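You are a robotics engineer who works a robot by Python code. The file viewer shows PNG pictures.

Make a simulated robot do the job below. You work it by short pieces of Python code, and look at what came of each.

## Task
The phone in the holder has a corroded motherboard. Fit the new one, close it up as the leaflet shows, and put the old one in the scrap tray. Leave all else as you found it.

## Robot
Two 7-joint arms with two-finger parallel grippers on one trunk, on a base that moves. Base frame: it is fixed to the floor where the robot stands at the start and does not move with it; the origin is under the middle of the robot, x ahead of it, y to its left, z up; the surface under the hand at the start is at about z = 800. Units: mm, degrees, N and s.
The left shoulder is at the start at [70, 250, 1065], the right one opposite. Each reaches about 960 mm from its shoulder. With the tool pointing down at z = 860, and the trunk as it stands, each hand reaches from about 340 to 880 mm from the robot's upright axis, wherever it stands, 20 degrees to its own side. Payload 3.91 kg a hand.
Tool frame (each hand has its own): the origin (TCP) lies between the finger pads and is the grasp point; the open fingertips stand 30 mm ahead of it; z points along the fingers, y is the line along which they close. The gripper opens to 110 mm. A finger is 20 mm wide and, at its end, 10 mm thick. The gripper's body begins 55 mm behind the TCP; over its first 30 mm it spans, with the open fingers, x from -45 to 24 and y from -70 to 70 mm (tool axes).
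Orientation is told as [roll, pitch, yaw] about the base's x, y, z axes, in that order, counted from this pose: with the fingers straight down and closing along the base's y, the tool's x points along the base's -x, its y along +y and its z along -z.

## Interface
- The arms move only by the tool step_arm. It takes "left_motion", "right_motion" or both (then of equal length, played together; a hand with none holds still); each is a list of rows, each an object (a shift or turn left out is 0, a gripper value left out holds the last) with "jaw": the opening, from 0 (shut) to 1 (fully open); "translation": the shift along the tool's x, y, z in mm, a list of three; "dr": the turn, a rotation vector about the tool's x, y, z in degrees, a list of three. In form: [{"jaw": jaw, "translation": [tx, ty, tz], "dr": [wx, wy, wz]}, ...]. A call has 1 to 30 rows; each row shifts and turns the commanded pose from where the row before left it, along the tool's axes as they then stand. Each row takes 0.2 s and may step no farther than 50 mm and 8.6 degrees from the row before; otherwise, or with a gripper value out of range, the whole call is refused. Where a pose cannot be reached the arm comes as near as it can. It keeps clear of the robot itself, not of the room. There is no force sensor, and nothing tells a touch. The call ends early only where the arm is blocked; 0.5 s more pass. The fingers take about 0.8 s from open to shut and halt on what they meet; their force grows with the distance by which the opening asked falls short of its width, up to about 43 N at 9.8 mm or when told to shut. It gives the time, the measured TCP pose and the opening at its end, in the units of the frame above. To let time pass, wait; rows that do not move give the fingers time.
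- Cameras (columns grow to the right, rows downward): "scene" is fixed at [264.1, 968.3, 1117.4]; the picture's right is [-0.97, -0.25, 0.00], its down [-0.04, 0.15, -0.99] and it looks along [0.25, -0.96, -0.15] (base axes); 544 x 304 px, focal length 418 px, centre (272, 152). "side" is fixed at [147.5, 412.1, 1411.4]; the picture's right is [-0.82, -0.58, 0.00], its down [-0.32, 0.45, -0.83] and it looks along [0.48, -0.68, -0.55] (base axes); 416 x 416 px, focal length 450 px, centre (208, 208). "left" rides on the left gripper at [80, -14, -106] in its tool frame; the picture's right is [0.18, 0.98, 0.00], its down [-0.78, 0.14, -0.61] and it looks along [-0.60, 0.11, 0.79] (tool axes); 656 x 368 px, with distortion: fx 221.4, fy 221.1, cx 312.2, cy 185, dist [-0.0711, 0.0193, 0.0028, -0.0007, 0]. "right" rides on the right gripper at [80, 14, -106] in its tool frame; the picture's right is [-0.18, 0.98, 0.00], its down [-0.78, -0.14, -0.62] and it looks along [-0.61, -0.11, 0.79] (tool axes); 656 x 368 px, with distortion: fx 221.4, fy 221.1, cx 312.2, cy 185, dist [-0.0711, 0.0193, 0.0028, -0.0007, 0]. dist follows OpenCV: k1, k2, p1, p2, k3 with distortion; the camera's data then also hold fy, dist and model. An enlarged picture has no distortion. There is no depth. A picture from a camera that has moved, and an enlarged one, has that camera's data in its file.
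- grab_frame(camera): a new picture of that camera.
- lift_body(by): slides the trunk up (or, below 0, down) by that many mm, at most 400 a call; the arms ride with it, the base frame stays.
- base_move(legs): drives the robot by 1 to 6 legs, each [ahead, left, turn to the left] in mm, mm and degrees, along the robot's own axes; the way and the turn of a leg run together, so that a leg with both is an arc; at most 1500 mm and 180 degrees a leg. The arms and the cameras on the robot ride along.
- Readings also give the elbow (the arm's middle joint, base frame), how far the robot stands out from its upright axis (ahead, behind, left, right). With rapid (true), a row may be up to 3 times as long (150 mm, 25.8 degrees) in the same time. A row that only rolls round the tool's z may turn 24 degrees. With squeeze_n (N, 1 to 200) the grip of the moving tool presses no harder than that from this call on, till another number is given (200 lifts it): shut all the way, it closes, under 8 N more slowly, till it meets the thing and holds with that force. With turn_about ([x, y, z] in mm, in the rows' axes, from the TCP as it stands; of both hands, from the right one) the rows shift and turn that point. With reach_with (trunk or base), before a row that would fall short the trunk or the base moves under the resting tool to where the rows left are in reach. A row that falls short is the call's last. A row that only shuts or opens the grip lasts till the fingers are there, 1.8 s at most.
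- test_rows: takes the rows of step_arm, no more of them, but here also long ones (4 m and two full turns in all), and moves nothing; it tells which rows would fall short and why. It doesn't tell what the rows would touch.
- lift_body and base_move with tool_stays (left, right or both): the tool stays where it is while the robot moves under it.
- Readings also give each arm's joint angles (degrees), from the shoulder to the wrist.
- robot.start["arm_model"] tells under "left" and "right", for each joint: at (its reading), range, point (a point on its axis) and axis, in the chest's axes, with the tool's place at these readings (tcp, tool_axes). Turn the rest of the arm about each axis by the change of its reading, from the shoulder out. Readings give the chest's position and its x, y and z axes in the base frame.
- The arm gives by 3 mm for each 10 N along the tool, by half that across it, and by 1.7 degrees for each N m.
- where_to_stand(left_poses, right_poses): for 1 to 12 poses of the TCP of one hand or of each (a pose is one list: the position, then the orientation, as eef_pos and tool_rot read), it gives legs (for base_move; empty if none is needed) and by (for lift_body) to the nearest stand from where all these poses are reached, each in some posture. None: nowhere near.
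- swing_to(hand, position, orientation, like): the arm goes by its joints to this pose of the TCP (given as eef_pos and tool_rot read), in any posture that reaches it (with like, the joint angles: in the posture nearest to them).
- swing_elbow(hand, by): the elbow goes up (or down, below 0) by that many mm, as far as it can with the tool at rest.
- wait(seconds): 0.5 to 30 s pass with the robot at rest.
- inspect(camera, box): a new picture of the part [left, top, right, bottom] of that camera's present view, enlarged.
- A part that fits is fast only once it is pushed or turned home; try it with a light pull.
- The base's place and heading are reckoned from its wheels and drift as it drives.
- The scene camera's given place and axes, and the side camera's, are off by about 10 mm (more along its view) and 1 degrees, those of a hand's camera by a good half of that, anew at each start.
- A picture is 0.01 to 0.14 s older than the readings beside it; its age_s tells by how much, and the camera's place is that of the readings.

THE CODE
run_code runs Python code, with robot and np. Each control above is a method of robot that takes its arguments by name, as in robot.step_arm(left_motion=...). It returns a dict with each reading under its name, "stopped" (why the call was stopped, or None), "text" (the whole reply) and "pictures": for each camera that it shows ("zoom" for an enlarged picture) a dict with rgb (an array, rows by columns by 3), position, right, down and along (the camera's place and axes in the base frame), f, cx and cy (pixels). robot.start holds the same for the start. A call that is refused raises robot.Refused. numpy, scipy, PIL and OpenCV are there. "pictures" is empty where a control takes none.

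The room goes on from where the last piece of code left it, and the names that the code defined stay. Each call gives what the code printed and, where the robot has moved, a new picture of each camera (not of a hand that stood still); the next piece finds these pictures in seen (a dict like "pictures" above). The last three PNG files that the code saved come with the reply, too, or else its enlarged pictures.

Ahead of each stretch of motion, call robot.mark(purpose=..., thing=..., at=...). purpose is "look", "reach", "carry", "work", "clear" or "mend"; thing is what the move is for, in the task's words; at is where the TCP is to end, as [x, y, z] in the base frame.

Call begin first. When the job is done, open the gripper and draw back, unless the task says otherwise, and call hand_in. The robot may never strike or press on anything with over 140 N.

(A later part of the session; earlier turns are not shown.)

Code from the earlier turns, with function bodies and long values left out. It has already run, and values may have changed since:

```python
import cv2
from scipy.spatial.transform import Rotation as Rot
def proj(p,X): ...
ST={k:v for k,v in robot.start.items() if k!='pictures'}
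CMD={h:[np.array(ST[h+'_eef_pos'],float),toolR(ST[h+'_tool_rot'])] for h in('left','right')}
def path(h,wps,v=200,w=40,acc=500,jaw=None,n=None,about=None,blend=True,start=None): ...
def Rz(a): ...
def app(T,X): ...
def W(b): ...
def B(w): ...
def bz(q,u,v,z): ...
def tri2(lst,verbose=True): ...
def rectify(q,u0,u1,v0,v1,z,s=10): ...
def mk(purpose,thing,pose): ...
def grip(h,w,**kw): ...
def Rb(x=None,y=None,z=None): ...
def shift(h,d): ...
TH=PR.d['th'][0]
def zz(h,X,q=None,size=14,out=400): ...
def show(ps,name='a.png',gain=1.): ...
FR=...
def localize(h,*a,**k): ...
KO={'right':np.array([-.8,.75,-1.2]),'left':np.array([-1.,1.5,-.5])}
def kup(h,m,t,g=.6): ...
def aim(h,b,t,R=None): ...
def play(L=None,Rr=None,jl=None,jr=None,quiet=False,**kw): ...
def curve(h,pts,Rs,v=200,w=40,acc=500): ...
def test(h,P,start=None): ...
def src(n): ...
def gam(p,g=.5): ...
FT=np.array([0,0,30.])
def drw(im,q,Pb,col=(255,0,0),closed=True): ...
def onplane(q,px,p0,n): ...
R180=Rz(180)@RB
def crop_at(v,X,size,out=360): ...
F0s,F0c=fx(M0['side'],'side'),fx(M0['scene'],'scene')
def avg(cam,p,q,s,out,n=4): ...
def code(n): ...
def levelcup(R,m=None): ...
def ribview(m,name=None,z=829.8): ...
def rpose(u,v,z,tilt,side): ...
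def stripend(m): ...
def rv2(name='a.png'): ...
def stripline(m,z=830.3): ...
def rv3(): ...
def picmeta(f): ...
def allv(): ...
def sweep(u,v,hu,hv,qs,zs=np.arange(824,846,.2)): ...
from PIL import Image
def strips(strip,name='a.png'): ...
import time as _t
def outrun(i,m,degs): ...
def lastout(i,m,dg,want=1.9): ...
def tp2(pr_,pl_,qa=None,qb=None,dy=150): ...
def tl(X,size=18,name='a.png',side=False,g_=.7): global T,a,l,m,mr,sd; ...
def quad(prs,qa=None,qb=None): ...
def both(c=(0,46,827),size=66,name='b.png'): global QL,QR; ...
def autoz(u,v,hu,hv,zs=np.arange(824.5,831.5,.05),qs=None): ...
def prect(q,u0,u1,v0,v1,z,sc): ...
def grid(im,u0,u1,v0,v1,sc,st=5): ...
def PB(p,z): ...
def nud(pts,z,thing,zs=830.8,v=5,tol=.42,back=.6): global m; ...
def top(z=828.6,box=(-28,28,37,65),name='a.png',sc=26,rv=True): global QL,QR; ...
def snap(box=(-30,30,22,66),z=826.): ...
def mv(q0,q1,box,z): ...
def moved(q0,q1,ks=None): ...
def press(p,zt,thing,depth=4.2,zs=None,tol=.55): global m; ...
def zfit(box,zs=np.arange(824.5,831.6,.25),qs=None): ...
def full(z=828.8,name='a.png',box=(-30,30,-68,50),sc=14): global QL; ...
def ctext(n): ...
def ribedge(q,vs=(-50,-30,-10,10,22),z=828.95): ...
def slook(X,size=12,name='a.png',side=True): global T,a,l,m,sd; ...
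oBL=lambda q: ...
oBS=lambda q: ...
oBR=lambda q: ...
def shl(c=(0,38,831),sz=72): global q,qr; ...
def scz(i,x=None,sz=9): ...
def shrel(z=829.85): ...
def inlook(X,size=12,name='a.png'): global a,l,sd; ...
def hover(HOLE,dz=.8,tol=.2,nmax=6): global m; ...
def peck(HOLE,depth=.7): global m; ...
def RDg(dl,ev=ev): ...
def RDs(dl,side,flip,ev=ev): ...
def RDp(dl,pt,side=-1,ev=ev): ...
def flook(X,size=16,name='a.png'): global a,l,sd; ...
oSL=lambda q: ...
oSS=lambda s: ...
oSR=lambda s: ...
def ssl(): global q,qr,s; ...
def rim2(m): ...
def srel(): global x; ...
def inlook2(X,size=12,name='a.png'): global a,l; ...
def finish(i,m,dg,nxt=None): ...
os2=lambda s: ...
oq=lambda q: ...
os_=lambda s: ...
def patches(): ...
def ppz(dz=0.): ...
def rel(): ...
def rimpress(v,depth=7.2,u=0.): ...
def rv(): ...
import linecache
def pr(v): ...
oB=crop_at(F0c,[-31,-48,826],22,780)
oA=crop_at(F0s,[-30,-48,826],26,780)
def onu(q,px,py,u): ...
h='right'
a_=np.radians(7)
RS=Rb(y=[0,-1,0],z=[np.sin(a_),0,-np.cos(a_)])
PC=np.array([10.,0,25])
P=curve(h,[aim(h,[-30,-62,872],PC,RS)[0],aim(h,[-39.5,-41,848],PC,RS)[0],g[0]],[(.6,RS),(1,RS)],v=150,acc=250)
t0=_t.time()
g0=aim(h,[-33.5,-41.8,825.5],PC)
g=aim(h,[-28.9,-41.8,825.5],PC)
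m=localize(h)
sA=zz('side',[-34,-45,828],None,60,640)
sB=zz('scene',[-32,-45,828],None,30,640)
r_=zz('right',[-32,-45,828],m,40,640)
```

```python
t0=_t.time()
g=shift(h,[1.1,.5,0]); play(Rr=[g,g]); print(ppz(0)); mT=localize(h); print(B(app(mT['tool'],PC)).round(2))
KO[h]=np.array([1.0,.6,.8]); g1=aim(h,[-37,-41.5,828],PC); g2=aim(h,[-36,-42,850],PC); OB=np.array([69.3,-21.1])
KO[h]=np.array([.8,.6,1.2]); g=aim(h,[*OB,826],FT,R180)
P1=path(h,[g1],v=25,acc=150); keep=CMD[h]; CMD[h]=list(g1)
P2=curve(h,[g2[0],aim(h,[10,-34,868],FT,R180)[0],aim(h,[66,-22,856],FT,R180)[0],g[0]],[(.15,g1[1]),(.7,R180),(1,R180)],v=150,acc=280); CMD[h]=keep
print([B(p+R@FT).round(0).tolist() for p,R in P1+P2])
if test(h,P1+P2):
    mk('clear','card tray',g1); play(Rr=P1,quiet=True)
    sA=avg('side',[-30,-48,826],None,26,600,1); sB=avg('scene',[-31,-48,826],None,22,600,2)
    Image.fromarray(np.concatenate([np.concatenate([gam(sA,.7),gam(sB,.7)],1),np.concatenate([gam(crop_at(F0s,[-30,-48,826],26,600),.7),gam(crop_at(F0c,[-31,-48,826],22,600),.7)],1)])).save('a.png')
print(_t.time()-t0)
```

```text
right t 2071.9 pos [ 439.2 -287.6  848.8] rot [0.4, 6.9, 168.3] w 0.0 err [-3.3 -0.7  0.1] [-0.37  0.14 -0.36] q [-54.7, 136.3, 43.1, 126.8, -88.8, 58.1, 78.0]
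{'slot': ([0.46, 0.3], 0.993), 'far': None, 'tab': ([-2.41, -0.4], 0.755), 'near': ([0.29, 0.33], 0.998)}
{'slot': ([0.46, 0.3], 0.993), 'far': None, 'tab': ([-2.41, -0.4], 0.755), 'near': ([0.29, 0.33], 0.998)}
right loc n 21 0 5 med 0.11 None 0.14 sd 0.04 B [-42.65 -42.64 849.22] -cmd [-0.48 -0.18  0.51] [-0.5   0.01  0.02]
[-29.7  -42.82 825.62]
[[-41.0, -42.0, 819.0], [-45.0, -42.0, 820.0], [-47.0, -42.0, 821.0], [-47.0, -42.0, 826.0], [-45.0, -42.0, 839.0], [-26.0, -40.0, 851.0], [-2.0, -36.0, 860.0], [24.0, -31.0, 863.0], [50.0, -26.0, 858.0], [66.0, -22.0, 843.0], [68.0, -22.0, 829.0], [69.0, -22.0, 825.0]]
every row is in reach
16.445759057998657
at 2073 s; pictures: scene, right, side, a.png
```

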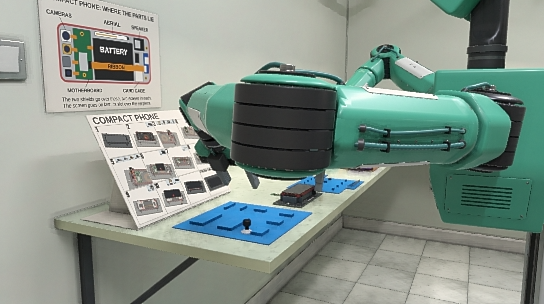

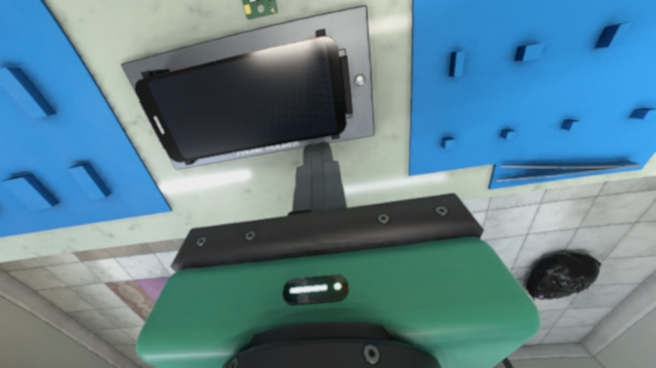

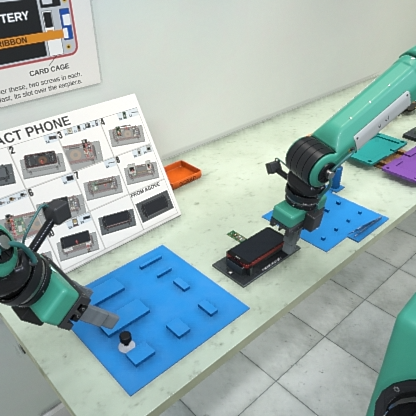

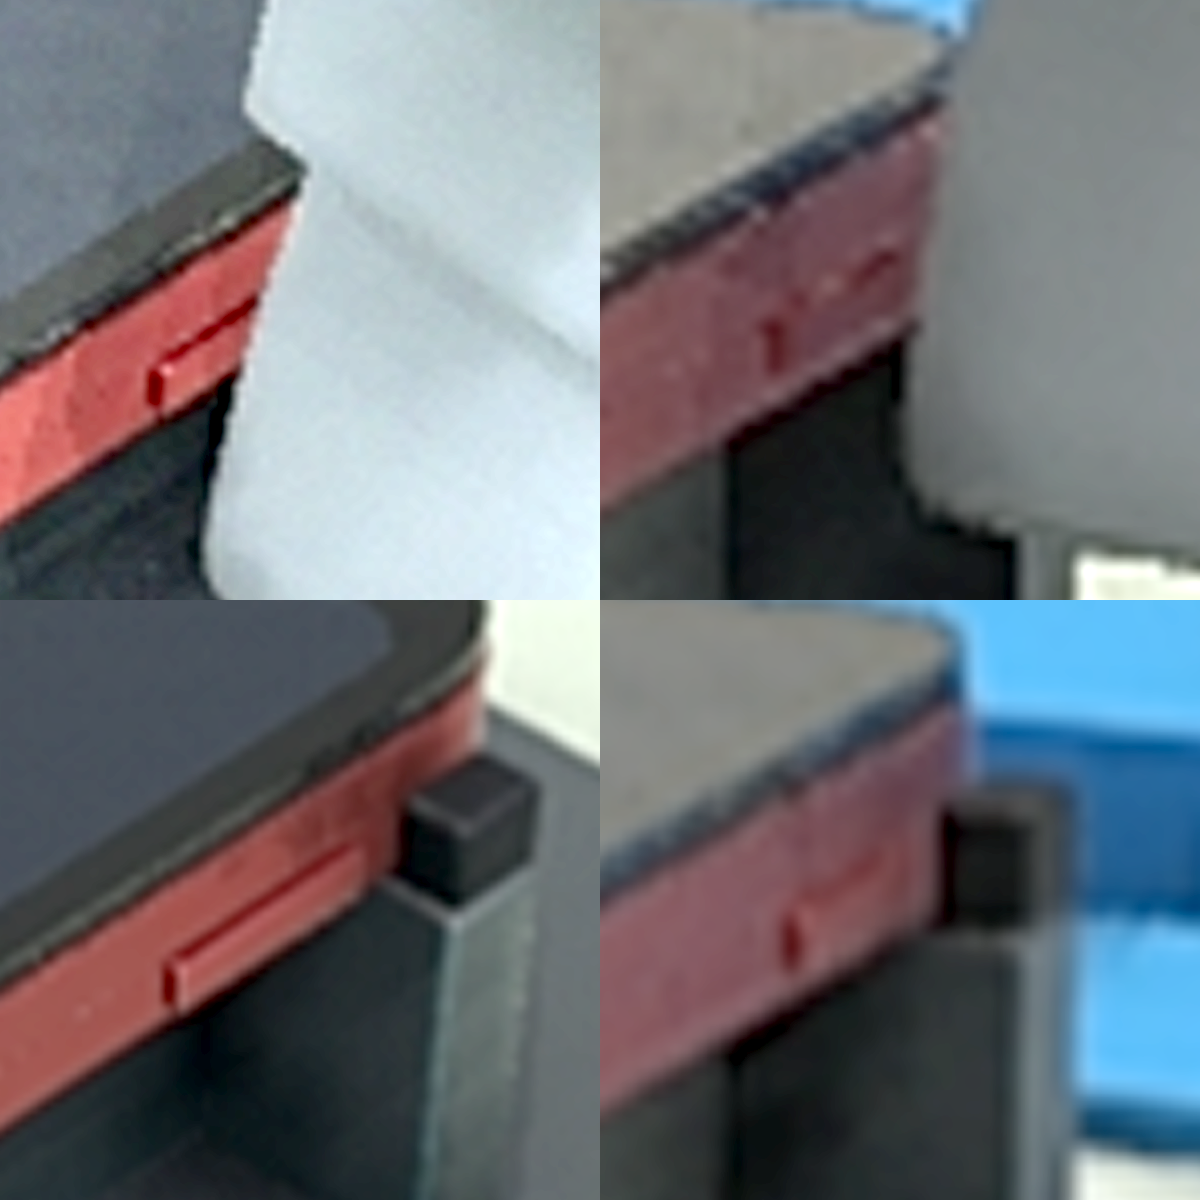

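```python
t0=_t.time()
mk('reach','old motherboard',aim(h,[*OB,801.5],FT,R180)); play(Rr=P2,jr=[0,0,5,10,15,18]); m=localize(h); print(B(app(m['tool'],FT)).round(2),(Rz(-TH)@m['tool'][:3,:3]).round(3)); ppz(0)
q=avg('right',[75,-21,802],m,70,900,2); s=zz('side',[75,-21,803],None,80,700)
Image.fromarray(gam(dict(rgb=rectify(q,45,110,-45,3,802.0,16)),.8)).save('a.png'); show([cv2.resize(gam(q,.8),(700,700)),gam(s,.8)],'b.png')
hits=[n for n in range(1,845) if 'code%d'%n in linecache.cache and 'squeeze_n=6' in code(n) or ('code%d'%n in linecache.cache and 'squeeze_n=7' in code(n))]; print(hits)
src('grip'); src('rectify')
print(_t.time()-t0)
```

```text
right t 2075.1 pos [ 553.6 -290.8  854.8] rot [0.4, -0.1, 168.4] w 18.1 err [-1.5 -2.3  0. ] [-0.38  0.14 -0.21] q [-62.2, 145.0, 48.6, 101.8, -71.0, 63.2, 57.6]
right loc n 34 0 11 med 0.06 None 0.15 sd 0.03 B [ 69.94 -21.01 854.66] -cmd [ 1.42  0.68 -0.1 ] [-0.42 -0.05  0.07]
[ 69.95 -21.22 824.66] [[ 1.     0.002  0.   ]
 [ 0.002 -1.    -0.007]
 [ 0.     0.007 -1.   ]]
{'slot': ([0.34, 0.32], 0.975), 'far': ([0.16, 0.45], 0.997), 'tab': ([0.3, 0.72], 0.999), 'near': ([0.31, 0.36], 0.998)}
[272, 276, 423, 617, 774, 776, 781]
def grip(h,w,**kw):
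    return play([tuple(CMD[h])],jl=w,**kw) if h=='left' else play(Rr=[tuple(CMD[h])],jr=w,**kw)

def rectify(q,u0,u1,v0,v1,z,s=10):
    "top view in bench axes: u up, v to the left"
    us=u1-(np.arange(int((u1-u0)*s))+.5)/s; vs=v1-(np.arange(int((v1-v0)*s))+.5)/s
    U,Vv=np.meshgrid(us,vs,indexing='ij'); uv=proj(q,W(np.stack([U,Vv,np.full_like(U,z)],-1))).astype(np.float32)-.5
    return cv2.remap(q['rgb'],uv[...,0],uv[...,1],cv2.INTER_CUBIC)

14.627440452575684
at 2075 s; pictures: scene, right, side, a.png, b.png
```

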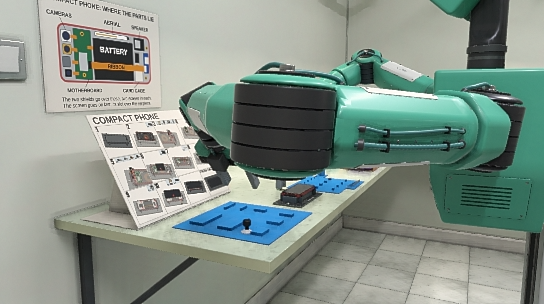

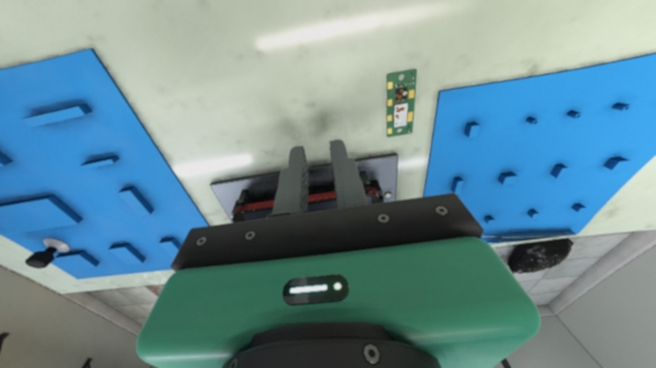

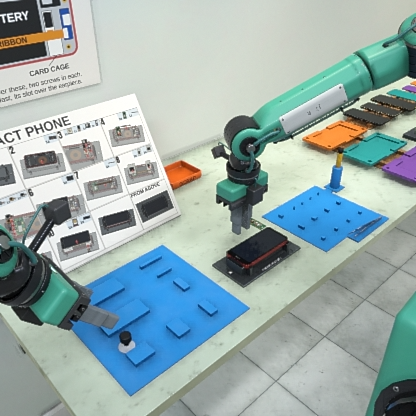

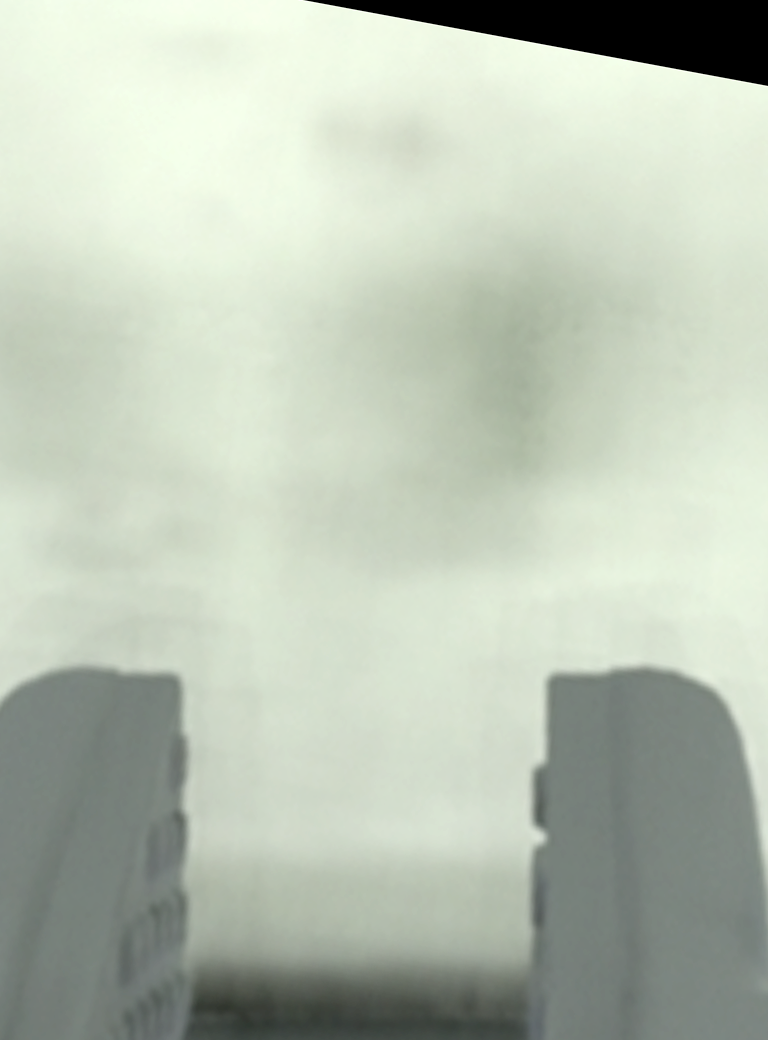

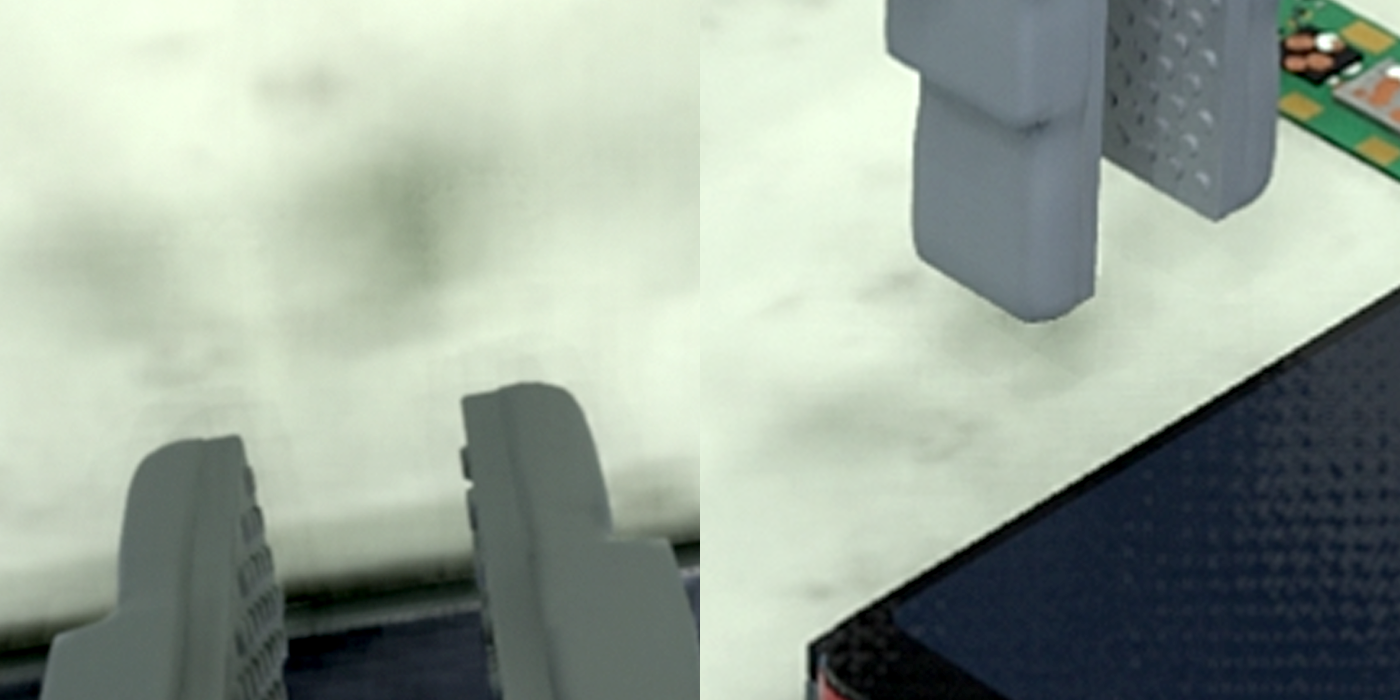

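```python
c=bz(m,401*m['rgb'].shape[1]/656,103*m['rgb'].shape[1]/656,800) ; print(c, m['rgb'].shape, m.get('dist'))
q=avg('right',[c[0],c[1],802],m,90,1000,2); s=avg('side',[c[0],c[1],802],None,90,800,2)
cu,cv_=round(c[0]),round(c[1]); print(cu,cv_)
Image.fromarray(np.concatenate([gam(dict(rgb=rectify(k,cu-38,cu+38,cv_-25,cv_+25,802.0,14)),.8) for k in(q,s)],1)).save('a.png'); show([cv2.resize(gam(q,.8),(800,800)),gam(s,.8)],'b.png')
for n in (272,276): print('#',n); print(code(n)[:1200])
```

```text
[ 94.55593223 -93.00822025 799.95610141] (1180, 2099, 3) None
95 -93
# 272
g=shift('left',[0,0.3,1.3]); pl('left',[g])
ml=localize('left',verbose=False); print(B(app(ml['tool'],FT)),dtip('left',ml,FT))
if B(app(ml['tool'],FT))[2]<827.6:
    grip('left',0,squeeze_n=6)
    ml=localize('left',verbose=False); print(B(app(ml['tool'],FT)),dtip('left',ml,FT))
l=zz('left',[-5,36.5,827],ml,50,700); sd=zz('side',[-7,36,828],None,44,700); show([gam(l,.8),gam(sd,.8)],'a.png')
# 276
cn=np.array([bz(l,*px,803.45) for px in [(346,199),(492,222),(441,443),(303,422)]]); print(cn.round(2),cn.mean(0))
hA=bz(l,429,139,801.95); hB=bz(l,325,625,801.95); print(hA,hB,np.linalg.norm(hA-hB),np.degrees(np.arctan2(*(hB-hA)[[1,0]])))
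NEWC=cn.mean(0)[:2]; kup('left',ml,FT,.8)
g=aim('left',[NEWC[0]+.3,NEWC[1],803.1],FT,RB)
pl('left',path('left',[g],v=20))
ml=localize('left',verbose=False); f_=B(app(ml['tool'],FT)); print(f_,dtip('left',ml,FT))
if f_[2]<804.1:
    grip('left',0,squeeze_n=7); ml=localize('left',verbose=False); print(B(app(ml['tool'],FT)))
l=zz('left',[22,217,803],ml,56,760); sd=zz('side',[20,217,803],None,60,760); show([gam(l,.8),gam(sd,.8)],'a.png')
at 2075 s; pictures: a.png, b.png
```

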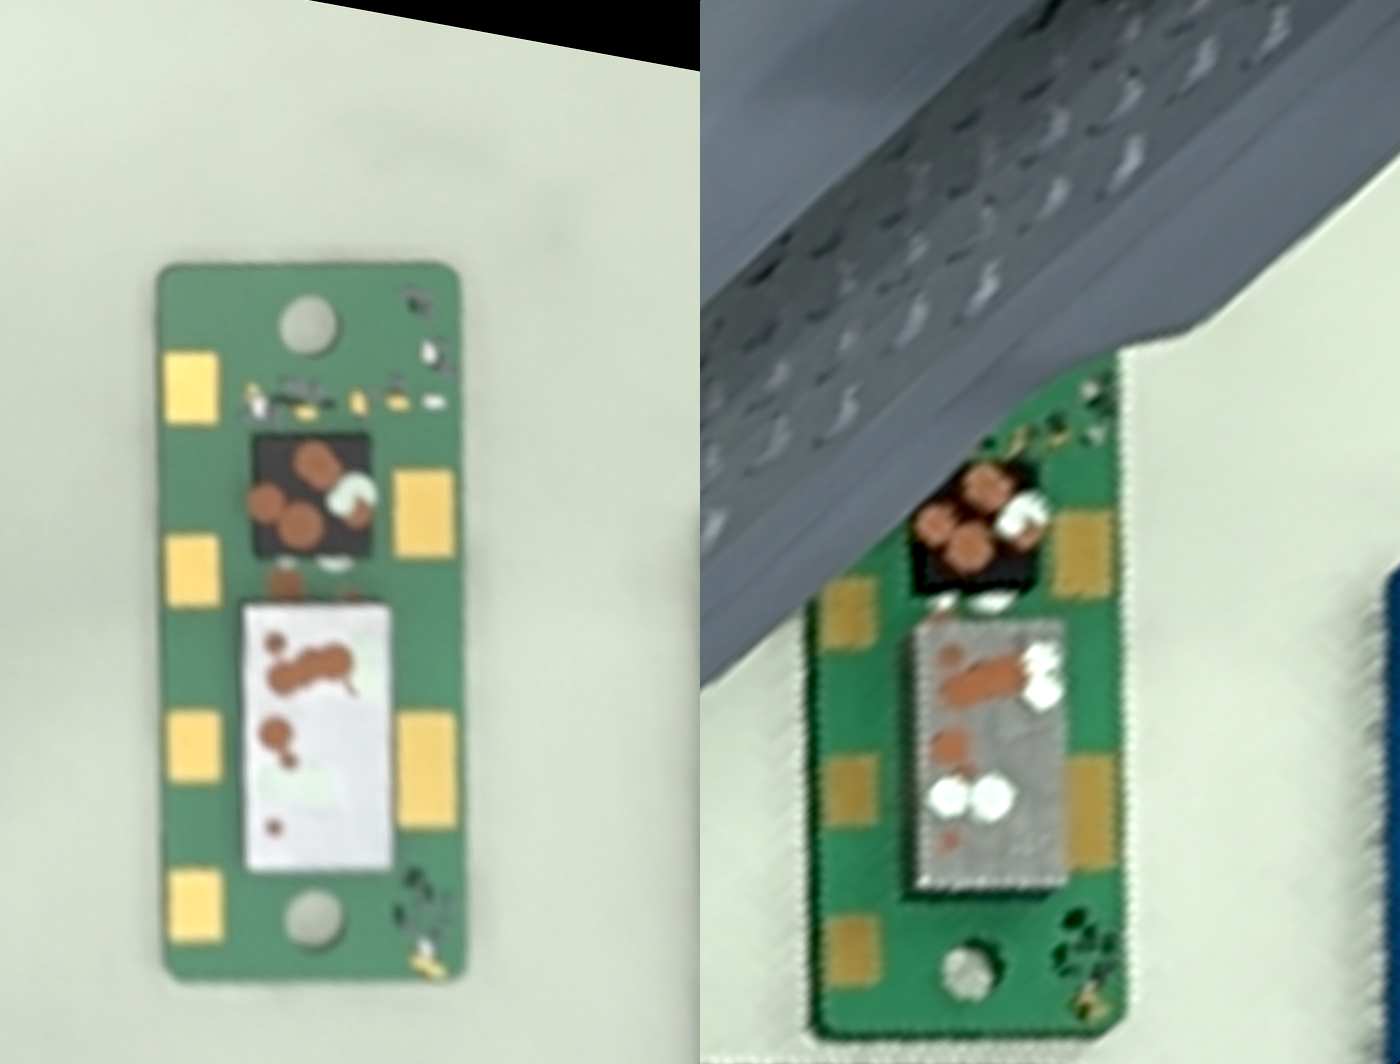

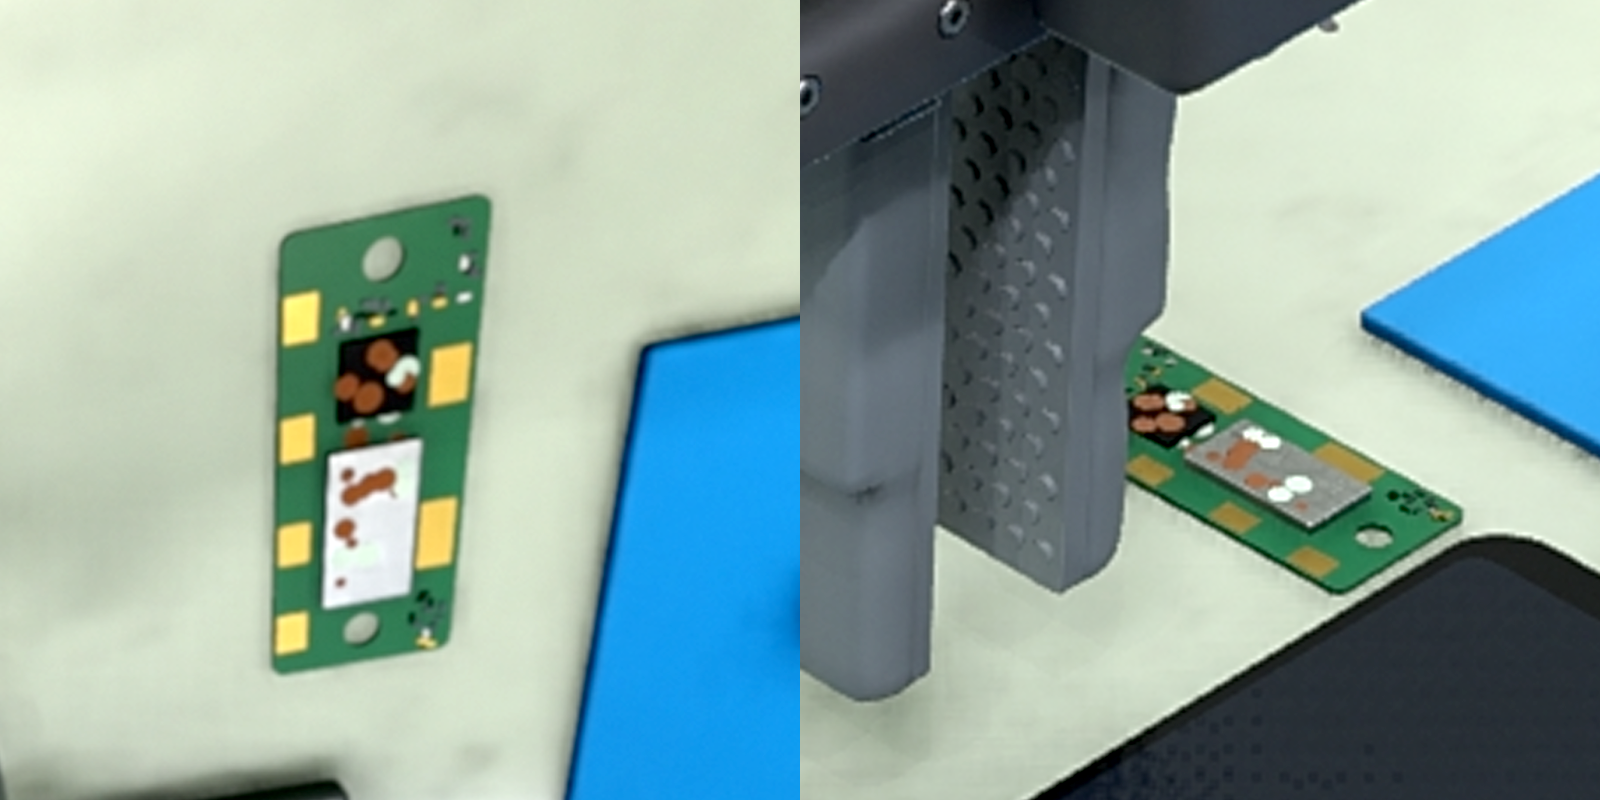

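```python
def rp(k,px,py): return proj(k,W([cu+38-py/14,cv_+25-px/14,802.0]))
prs={'c1':((245,604),(215,620)),'c2':((390,604),(365,620)),'c3':((393,870),(368,888)),'c4':((248,868),(217,888)),'hole':((314,918),(272,969)),'pad':((193,747),(150,790)),'pad2':((426,769),(388,812)),'pad3':((424,514),(384,555))}
for n,(a,b) in prs.items():
    print(n,end=' '); tri2([(q,*rp(q,*a)),(s,*rp(s,*b))])
hits=[n for n in range(1,845) if 'code%d'%n in linecache.cache and '69.3' in code(n)]; print(hits)
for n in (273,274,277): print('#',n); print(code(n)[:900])
```

```text
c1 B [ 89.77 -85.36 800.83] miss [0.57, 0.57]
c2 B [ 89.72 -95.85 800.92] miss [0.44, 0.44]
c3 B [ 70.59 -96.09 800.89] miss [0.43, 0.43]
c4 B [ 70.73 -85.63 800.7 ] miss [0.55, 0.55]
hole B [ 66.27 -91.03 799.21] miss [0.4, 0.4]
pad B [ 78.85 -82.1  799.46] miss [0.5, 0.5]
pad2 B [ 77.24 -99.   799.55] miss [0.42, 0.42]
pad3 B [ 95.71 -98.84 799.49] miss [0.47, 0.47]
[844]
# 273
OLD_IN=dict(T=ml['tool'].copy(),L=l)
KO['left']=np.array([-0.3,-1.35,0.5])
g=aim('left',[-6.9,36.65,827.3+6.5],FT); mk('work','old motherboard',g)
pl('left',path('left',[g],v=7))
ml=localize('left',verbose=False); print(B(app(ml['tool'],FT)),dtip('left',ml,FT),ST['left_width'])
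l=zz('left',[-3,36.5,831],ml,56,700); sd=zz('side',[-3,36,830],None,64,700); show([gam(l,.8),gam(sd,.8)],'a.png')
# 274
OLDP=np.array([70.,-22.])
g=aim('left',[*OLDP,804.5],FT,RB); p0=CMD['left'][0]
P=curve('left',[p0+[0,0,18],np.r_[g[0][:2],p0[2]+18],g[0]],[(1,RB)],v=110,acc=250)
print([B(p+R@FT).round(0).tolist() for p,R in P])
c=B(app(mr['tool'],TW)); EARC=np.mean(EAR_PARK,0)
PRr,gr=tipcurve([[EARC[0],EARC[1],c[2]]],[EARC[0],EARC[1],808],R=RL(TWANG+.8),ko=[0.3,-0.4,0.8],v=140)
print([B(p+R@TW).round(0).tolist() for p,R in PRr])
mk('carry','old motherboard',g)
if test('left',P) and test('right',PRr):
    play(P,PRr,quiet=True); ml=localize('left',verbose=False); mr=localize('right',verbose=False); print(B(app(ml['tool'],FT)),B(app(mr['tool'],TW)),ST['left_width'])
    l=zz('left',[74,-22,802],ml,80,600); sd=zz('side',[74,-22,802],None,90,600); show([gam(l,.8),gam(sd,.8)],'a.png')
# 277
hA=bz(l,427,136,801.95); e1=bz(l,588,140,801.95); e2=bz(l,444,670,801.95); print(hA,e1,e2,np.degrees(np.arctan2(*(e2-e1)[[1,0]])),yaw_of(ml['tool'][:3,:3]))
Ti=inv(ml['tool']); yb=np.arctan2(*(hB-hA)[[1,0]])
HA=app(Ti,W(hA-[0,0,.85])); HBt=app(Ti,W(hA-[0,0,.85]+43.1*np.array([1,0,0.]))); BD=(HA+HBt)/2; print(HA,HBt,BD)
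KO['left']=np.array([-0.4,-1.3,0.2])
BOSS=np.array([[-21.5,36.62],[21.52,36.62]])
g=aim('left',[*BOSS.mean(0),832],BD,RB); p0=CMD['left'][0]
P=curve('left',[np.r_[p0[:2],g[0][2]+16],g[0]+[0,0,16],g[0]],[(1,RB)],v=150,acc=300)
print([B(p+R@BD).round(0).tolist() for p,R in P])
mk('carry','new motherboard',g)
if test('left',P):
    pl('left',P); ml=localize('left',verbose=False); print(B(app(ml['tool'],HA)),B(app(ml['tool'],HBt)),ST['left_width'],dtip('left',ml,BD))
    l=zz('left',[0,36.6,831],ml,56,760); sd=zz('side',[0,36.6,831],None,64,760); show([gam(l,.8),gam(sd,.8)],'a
at 2075 s; pictures: none, as the robot has not moved
```

```python
t0=_t.time(); OB=np.array([80.2,-90.75]); kup(h,m,FT,.9)
RO=Rot.from_rotvec(Rz(TH)@np.radians([.42,0,.35])).as_matrix()@R180
g=aim(h,[*OB,805.5],FT,RO)
P=curve(h,[aim(h,[79,-84,822],FT,RO)[0],g[0]],[(.7,RO),(1,RO)],v=110,acc=220)
if test(h,P):
    mk('reach','old motherboard',aim(h,[*OB,800.6],FT,RO)); play(Rr=P); m=localize(h); print(B(app(m['tool'],FT)).round(2),(Rz(-TH)@m['tool'][:3,:3]).round(3))
    q=avg('right',[*OB,802],m,60,700,1); s=zz('side',[*OB,804],None,70,700); show([gam(q,.8),gam(s,.8)],'b.png')
print(_t.time()-t0)
```

```text
every row is in reach
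right t 2077.1 pos [ 550.7 -361.4  836.5] rot [-0.1, -0.3, 168.9] w 18.1 err [-0.7 -2.5  1. ] [-0.24  0.32 -0.01] q [-63.2, 137.7, 46.0, 100.2, -73.1, 63.0, 49.2]
right loc n 21 0 33 med 0.05 None 0.11 sd 0.03 B [ 81.21 -91.33 835.98] -cmd [2.36 0.09 0.5 ] [-0.41  0.17  0.3 ]
[ 81.1  -91.32 805.98] [[ 1.     0.011 -0.004]
 [ 0.011 -1.    -0.   ]
 [-0.004  0.    -1.   ]]
12.044480085372925
at 2077 s; pictures: scene, right, side, b.png
```

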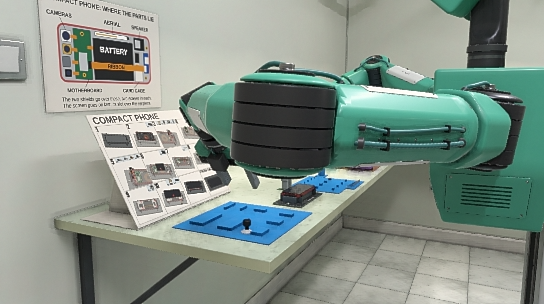

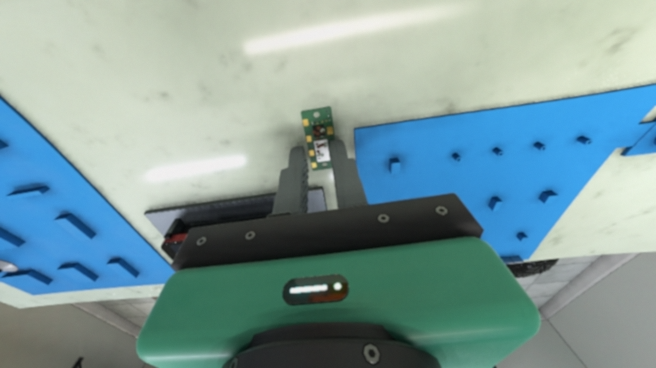

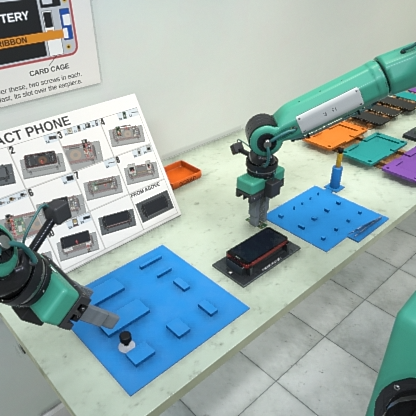

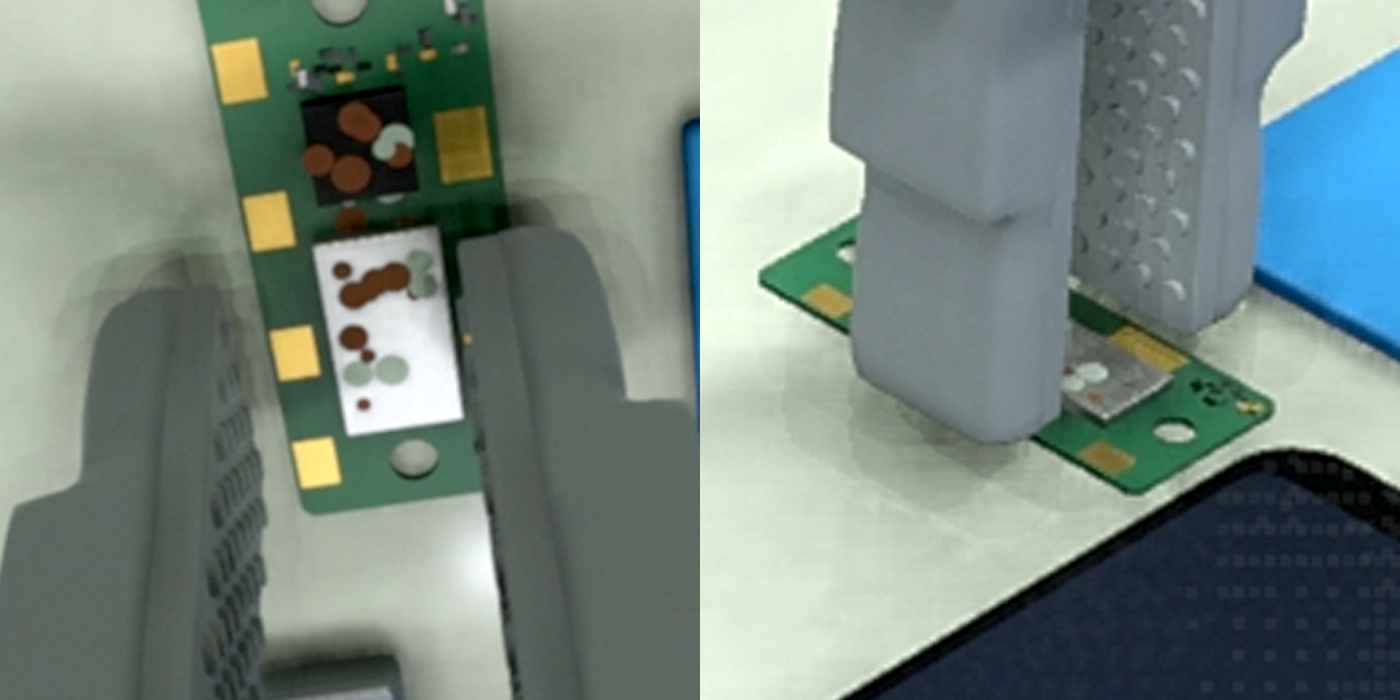

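```python
cn=np.array([bz(q,*px,800.85) for px in [(313,243),(438,227),(462,418),(347,436)]]); print(cn.round(2),cn.mean(0))
print('side',bz(s,1108-700,418,800.85),bz(s,1172-700,378,800.85))
print('finger inner tips',bz(q,218,288,804.7),bz(q,456,240,804.7))
q2=avg('right',[*OB,802],m,60,700,1); s2=zz('side',[*OB,804],None,70,700); show([gam(q2,.8),gam(s2,.8)],'b.png')
```

```text
[[ 90.08 -89.21 800.81]
 [ 89.74 -99.65 800.8 ]
 [ 71.04 -99.38 800.8 ]
 [ 70.95 -89.06 800.81]] [ 80.45323206 -94.32386414 800.80456194]
side [ 71.27943692 -89.67450828 800.80649178] [ 71.51153993 -99.55050853 800.80124693]
finger inner tips [ 89.33079435 -81.10624495 804.66212865] [  90.26798834 -100.96897233  804.65160811]
at 2077 s; pictures: b.png
```

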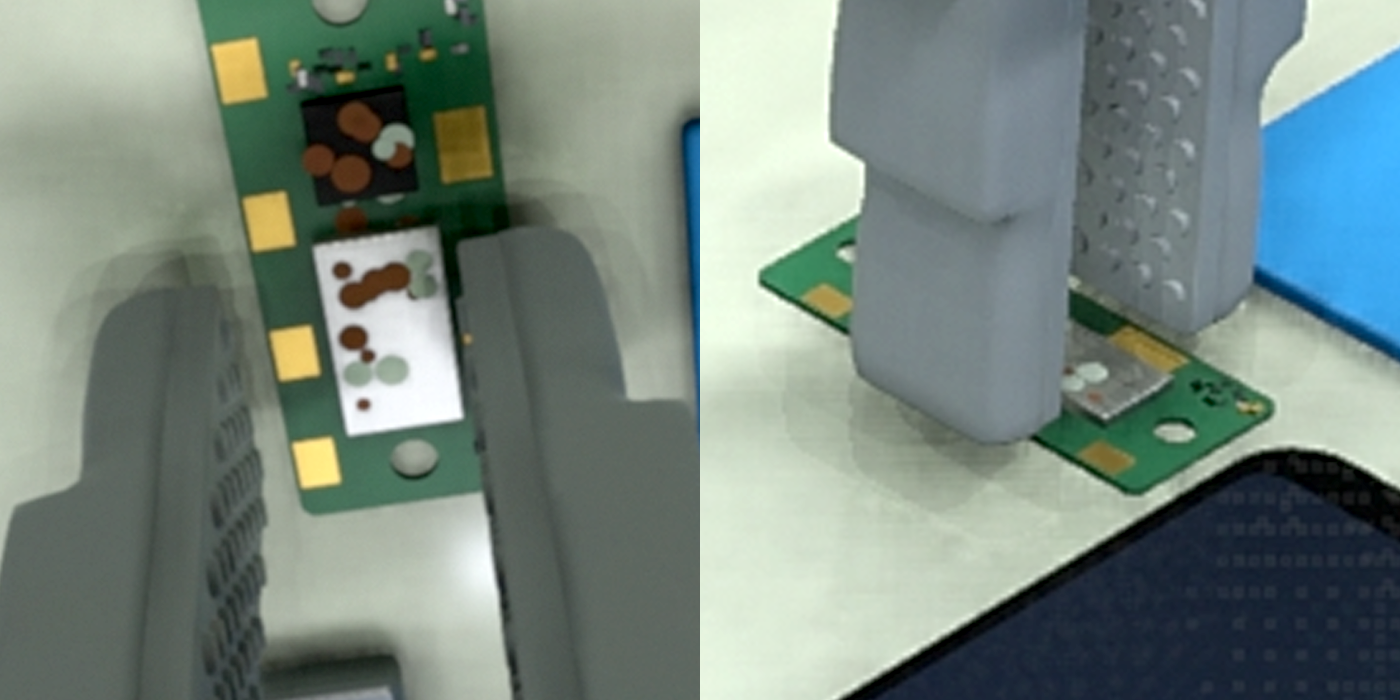

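```python
t0=_t.time(); OB=np.array([80.6,-94.4]); kup(h,m,FT,.9); RO2=Rz(-.7)@CMD[h][1]
g0=aim(h,[*OB,803.8],FT,RO2); g=aim(h,[*OB,800.4],FT,RO2); mk('reach','old motherboard',g)
play(Rr=path(h,[g0],v=15,acc=100)+path(h,[g],v=10,start=g0)); m=localize(h); f_=B(app(m['tool'],FT)); print(f_.round(2))
q=avg('right',[*OB,802],m,60,700,1); s=zz('side',[*OB,804],None,70,700); im=gam(q,.8).copy(); drw(im,q,[[OB[0]+a,OB[1]+b,800.85] for a,b in((9.6,5.25),(9.6,-5.25),(-9.6,-5.25),(-9.6,5.25),(9.6,5.25))]); show([im,gam(s,.8)],'b.png')
print(_t.time()-t0)
```

```text
right t 2078.4 pos [ 548.5 -366.4  830.9] rot [-0.1, -0.2, 168.2] w 18.1 err [-1.9 -4.5  0.9] [-0.26  0.22 -0.01] q [-63.3, 137.3, 45.5, 100.6, -73.7, 62.2, 50.0]
right loc n 21 0 33 med 0.04 None 0.11 sd 0.03 B [ 79.92 -94.85 831.23] -cmd [ 1.46 -0.27  1.27] [-0.33 -0.02  0.21]
[ 79.91 -94.8  801.23]
16.272926330566406
at 2078 s; pictures: scene, right, side, b.png
```

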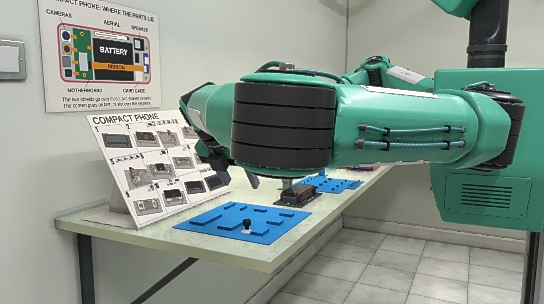

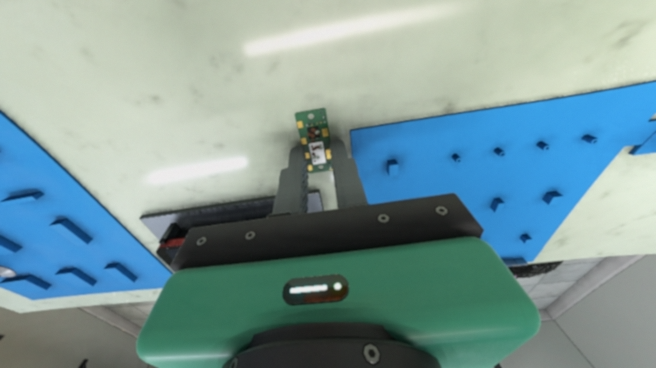

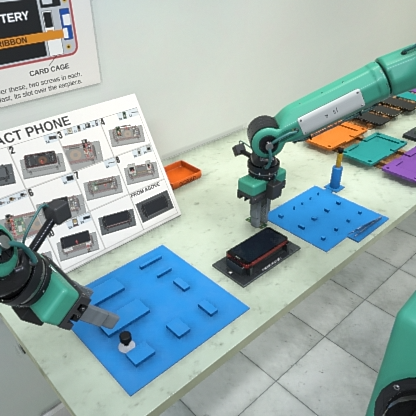

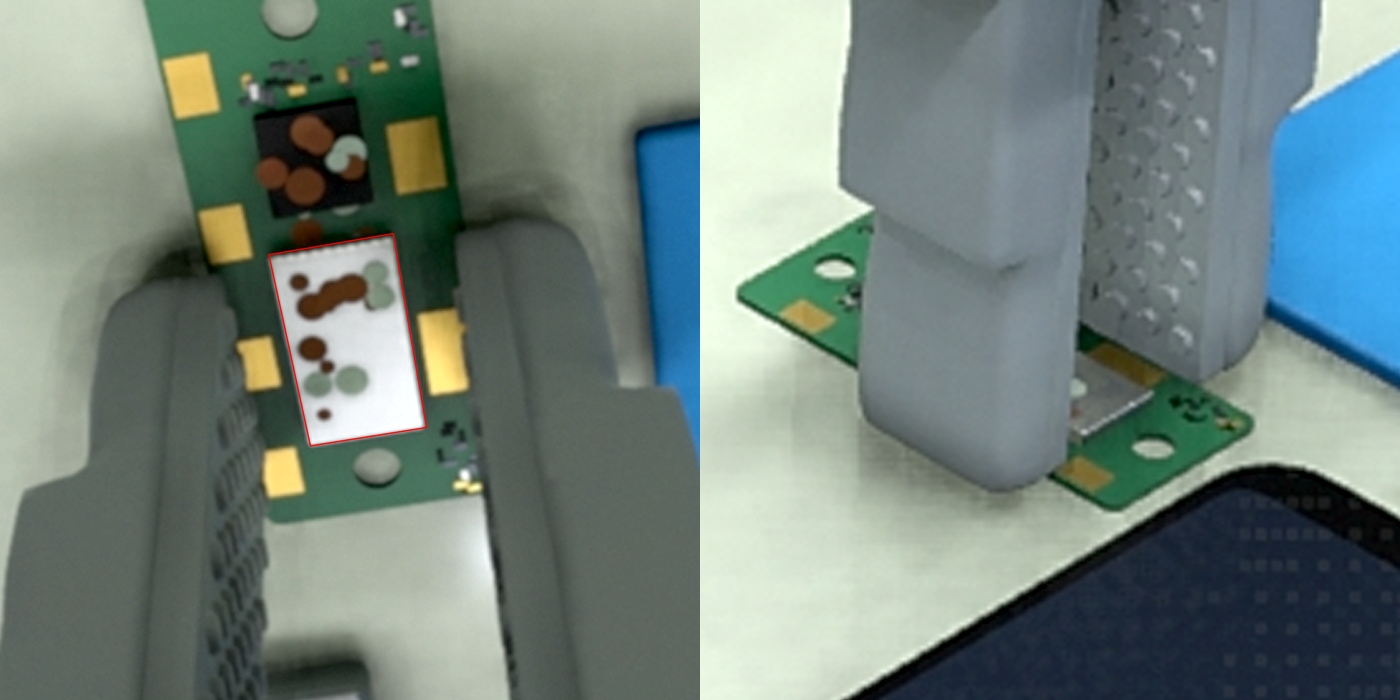

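```python
t0=_t.time()
play(Rr=[shift(h,[0,.2,-.5])],quiet=True); grip(h,0,squeeze_n=7); print(ST['right_width'])
if 7.5<ST['right_width']<11.5:
    mG=localize(h); print(B(app(mG['tool'],FT)).round(2))
    g=shift(h,[0,0,22]); mk('carry','old motherboard',g); play(Rr=path(h,[g],v=25,acc=60)); m=localize(h); f_=B(app(m['tool'],FT)); print(f_.round(2))
    q=zz('right',f_+[8,0,0],m,70,600); s=zz('side',f_+[8,0,0],None,80,600); c_=zz('scene',f_+[8,0,0],None,70,600); show([gam(k,.8) for k in(q,s,c_)],'b.png')
    Image.fromarray(gam(zz('side',[380,-94,810],None,190,700),.8)).save('a.png')
print(_t.time()-t0)
```

```text
right t 2080.1 pos [ 548.1 -364.   830.8] rot [-0.1, -0.3, 168.2] w 10.1 err [-2.3 -2.3  1.3] [-0.24  0.32 -0.01] q [-63.4, 137.5, 45.5, 100.4, -73.5, 62.3, 50.0]
10.1
right loc n 21 0 33 med 0.04 None 0.11 sd 0.03 B [ 80.14 -94.03 830.92] -cmd [1.68 0.34 1.46] [-0.39  0.1   0.23]
[ 80.07 -94.01 800.92]
right t 2081.9 pos [ 548.1 -364.3  852.8] rot [-0.1, -0.3, 168.2] w 10.1 err [-2.4 -2.6  1.3] [-0.24  0.32 -0.01] q [-61.6, 136.8, 46.7, 100.8, -72.5, 64.8, 49.6]
right loc n 22 0 36 med 0.06 None 0.1 sd 0.03 B [ 79.99 -93.97 852.36] -cmd [1.52 0.36 0.91] [-0.4   0.07  0.23]
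[ 79.94 -93.96 822.36]
25.41380262374878
at 2082 s; pictures: scene, right, side, b.png, a.png
```

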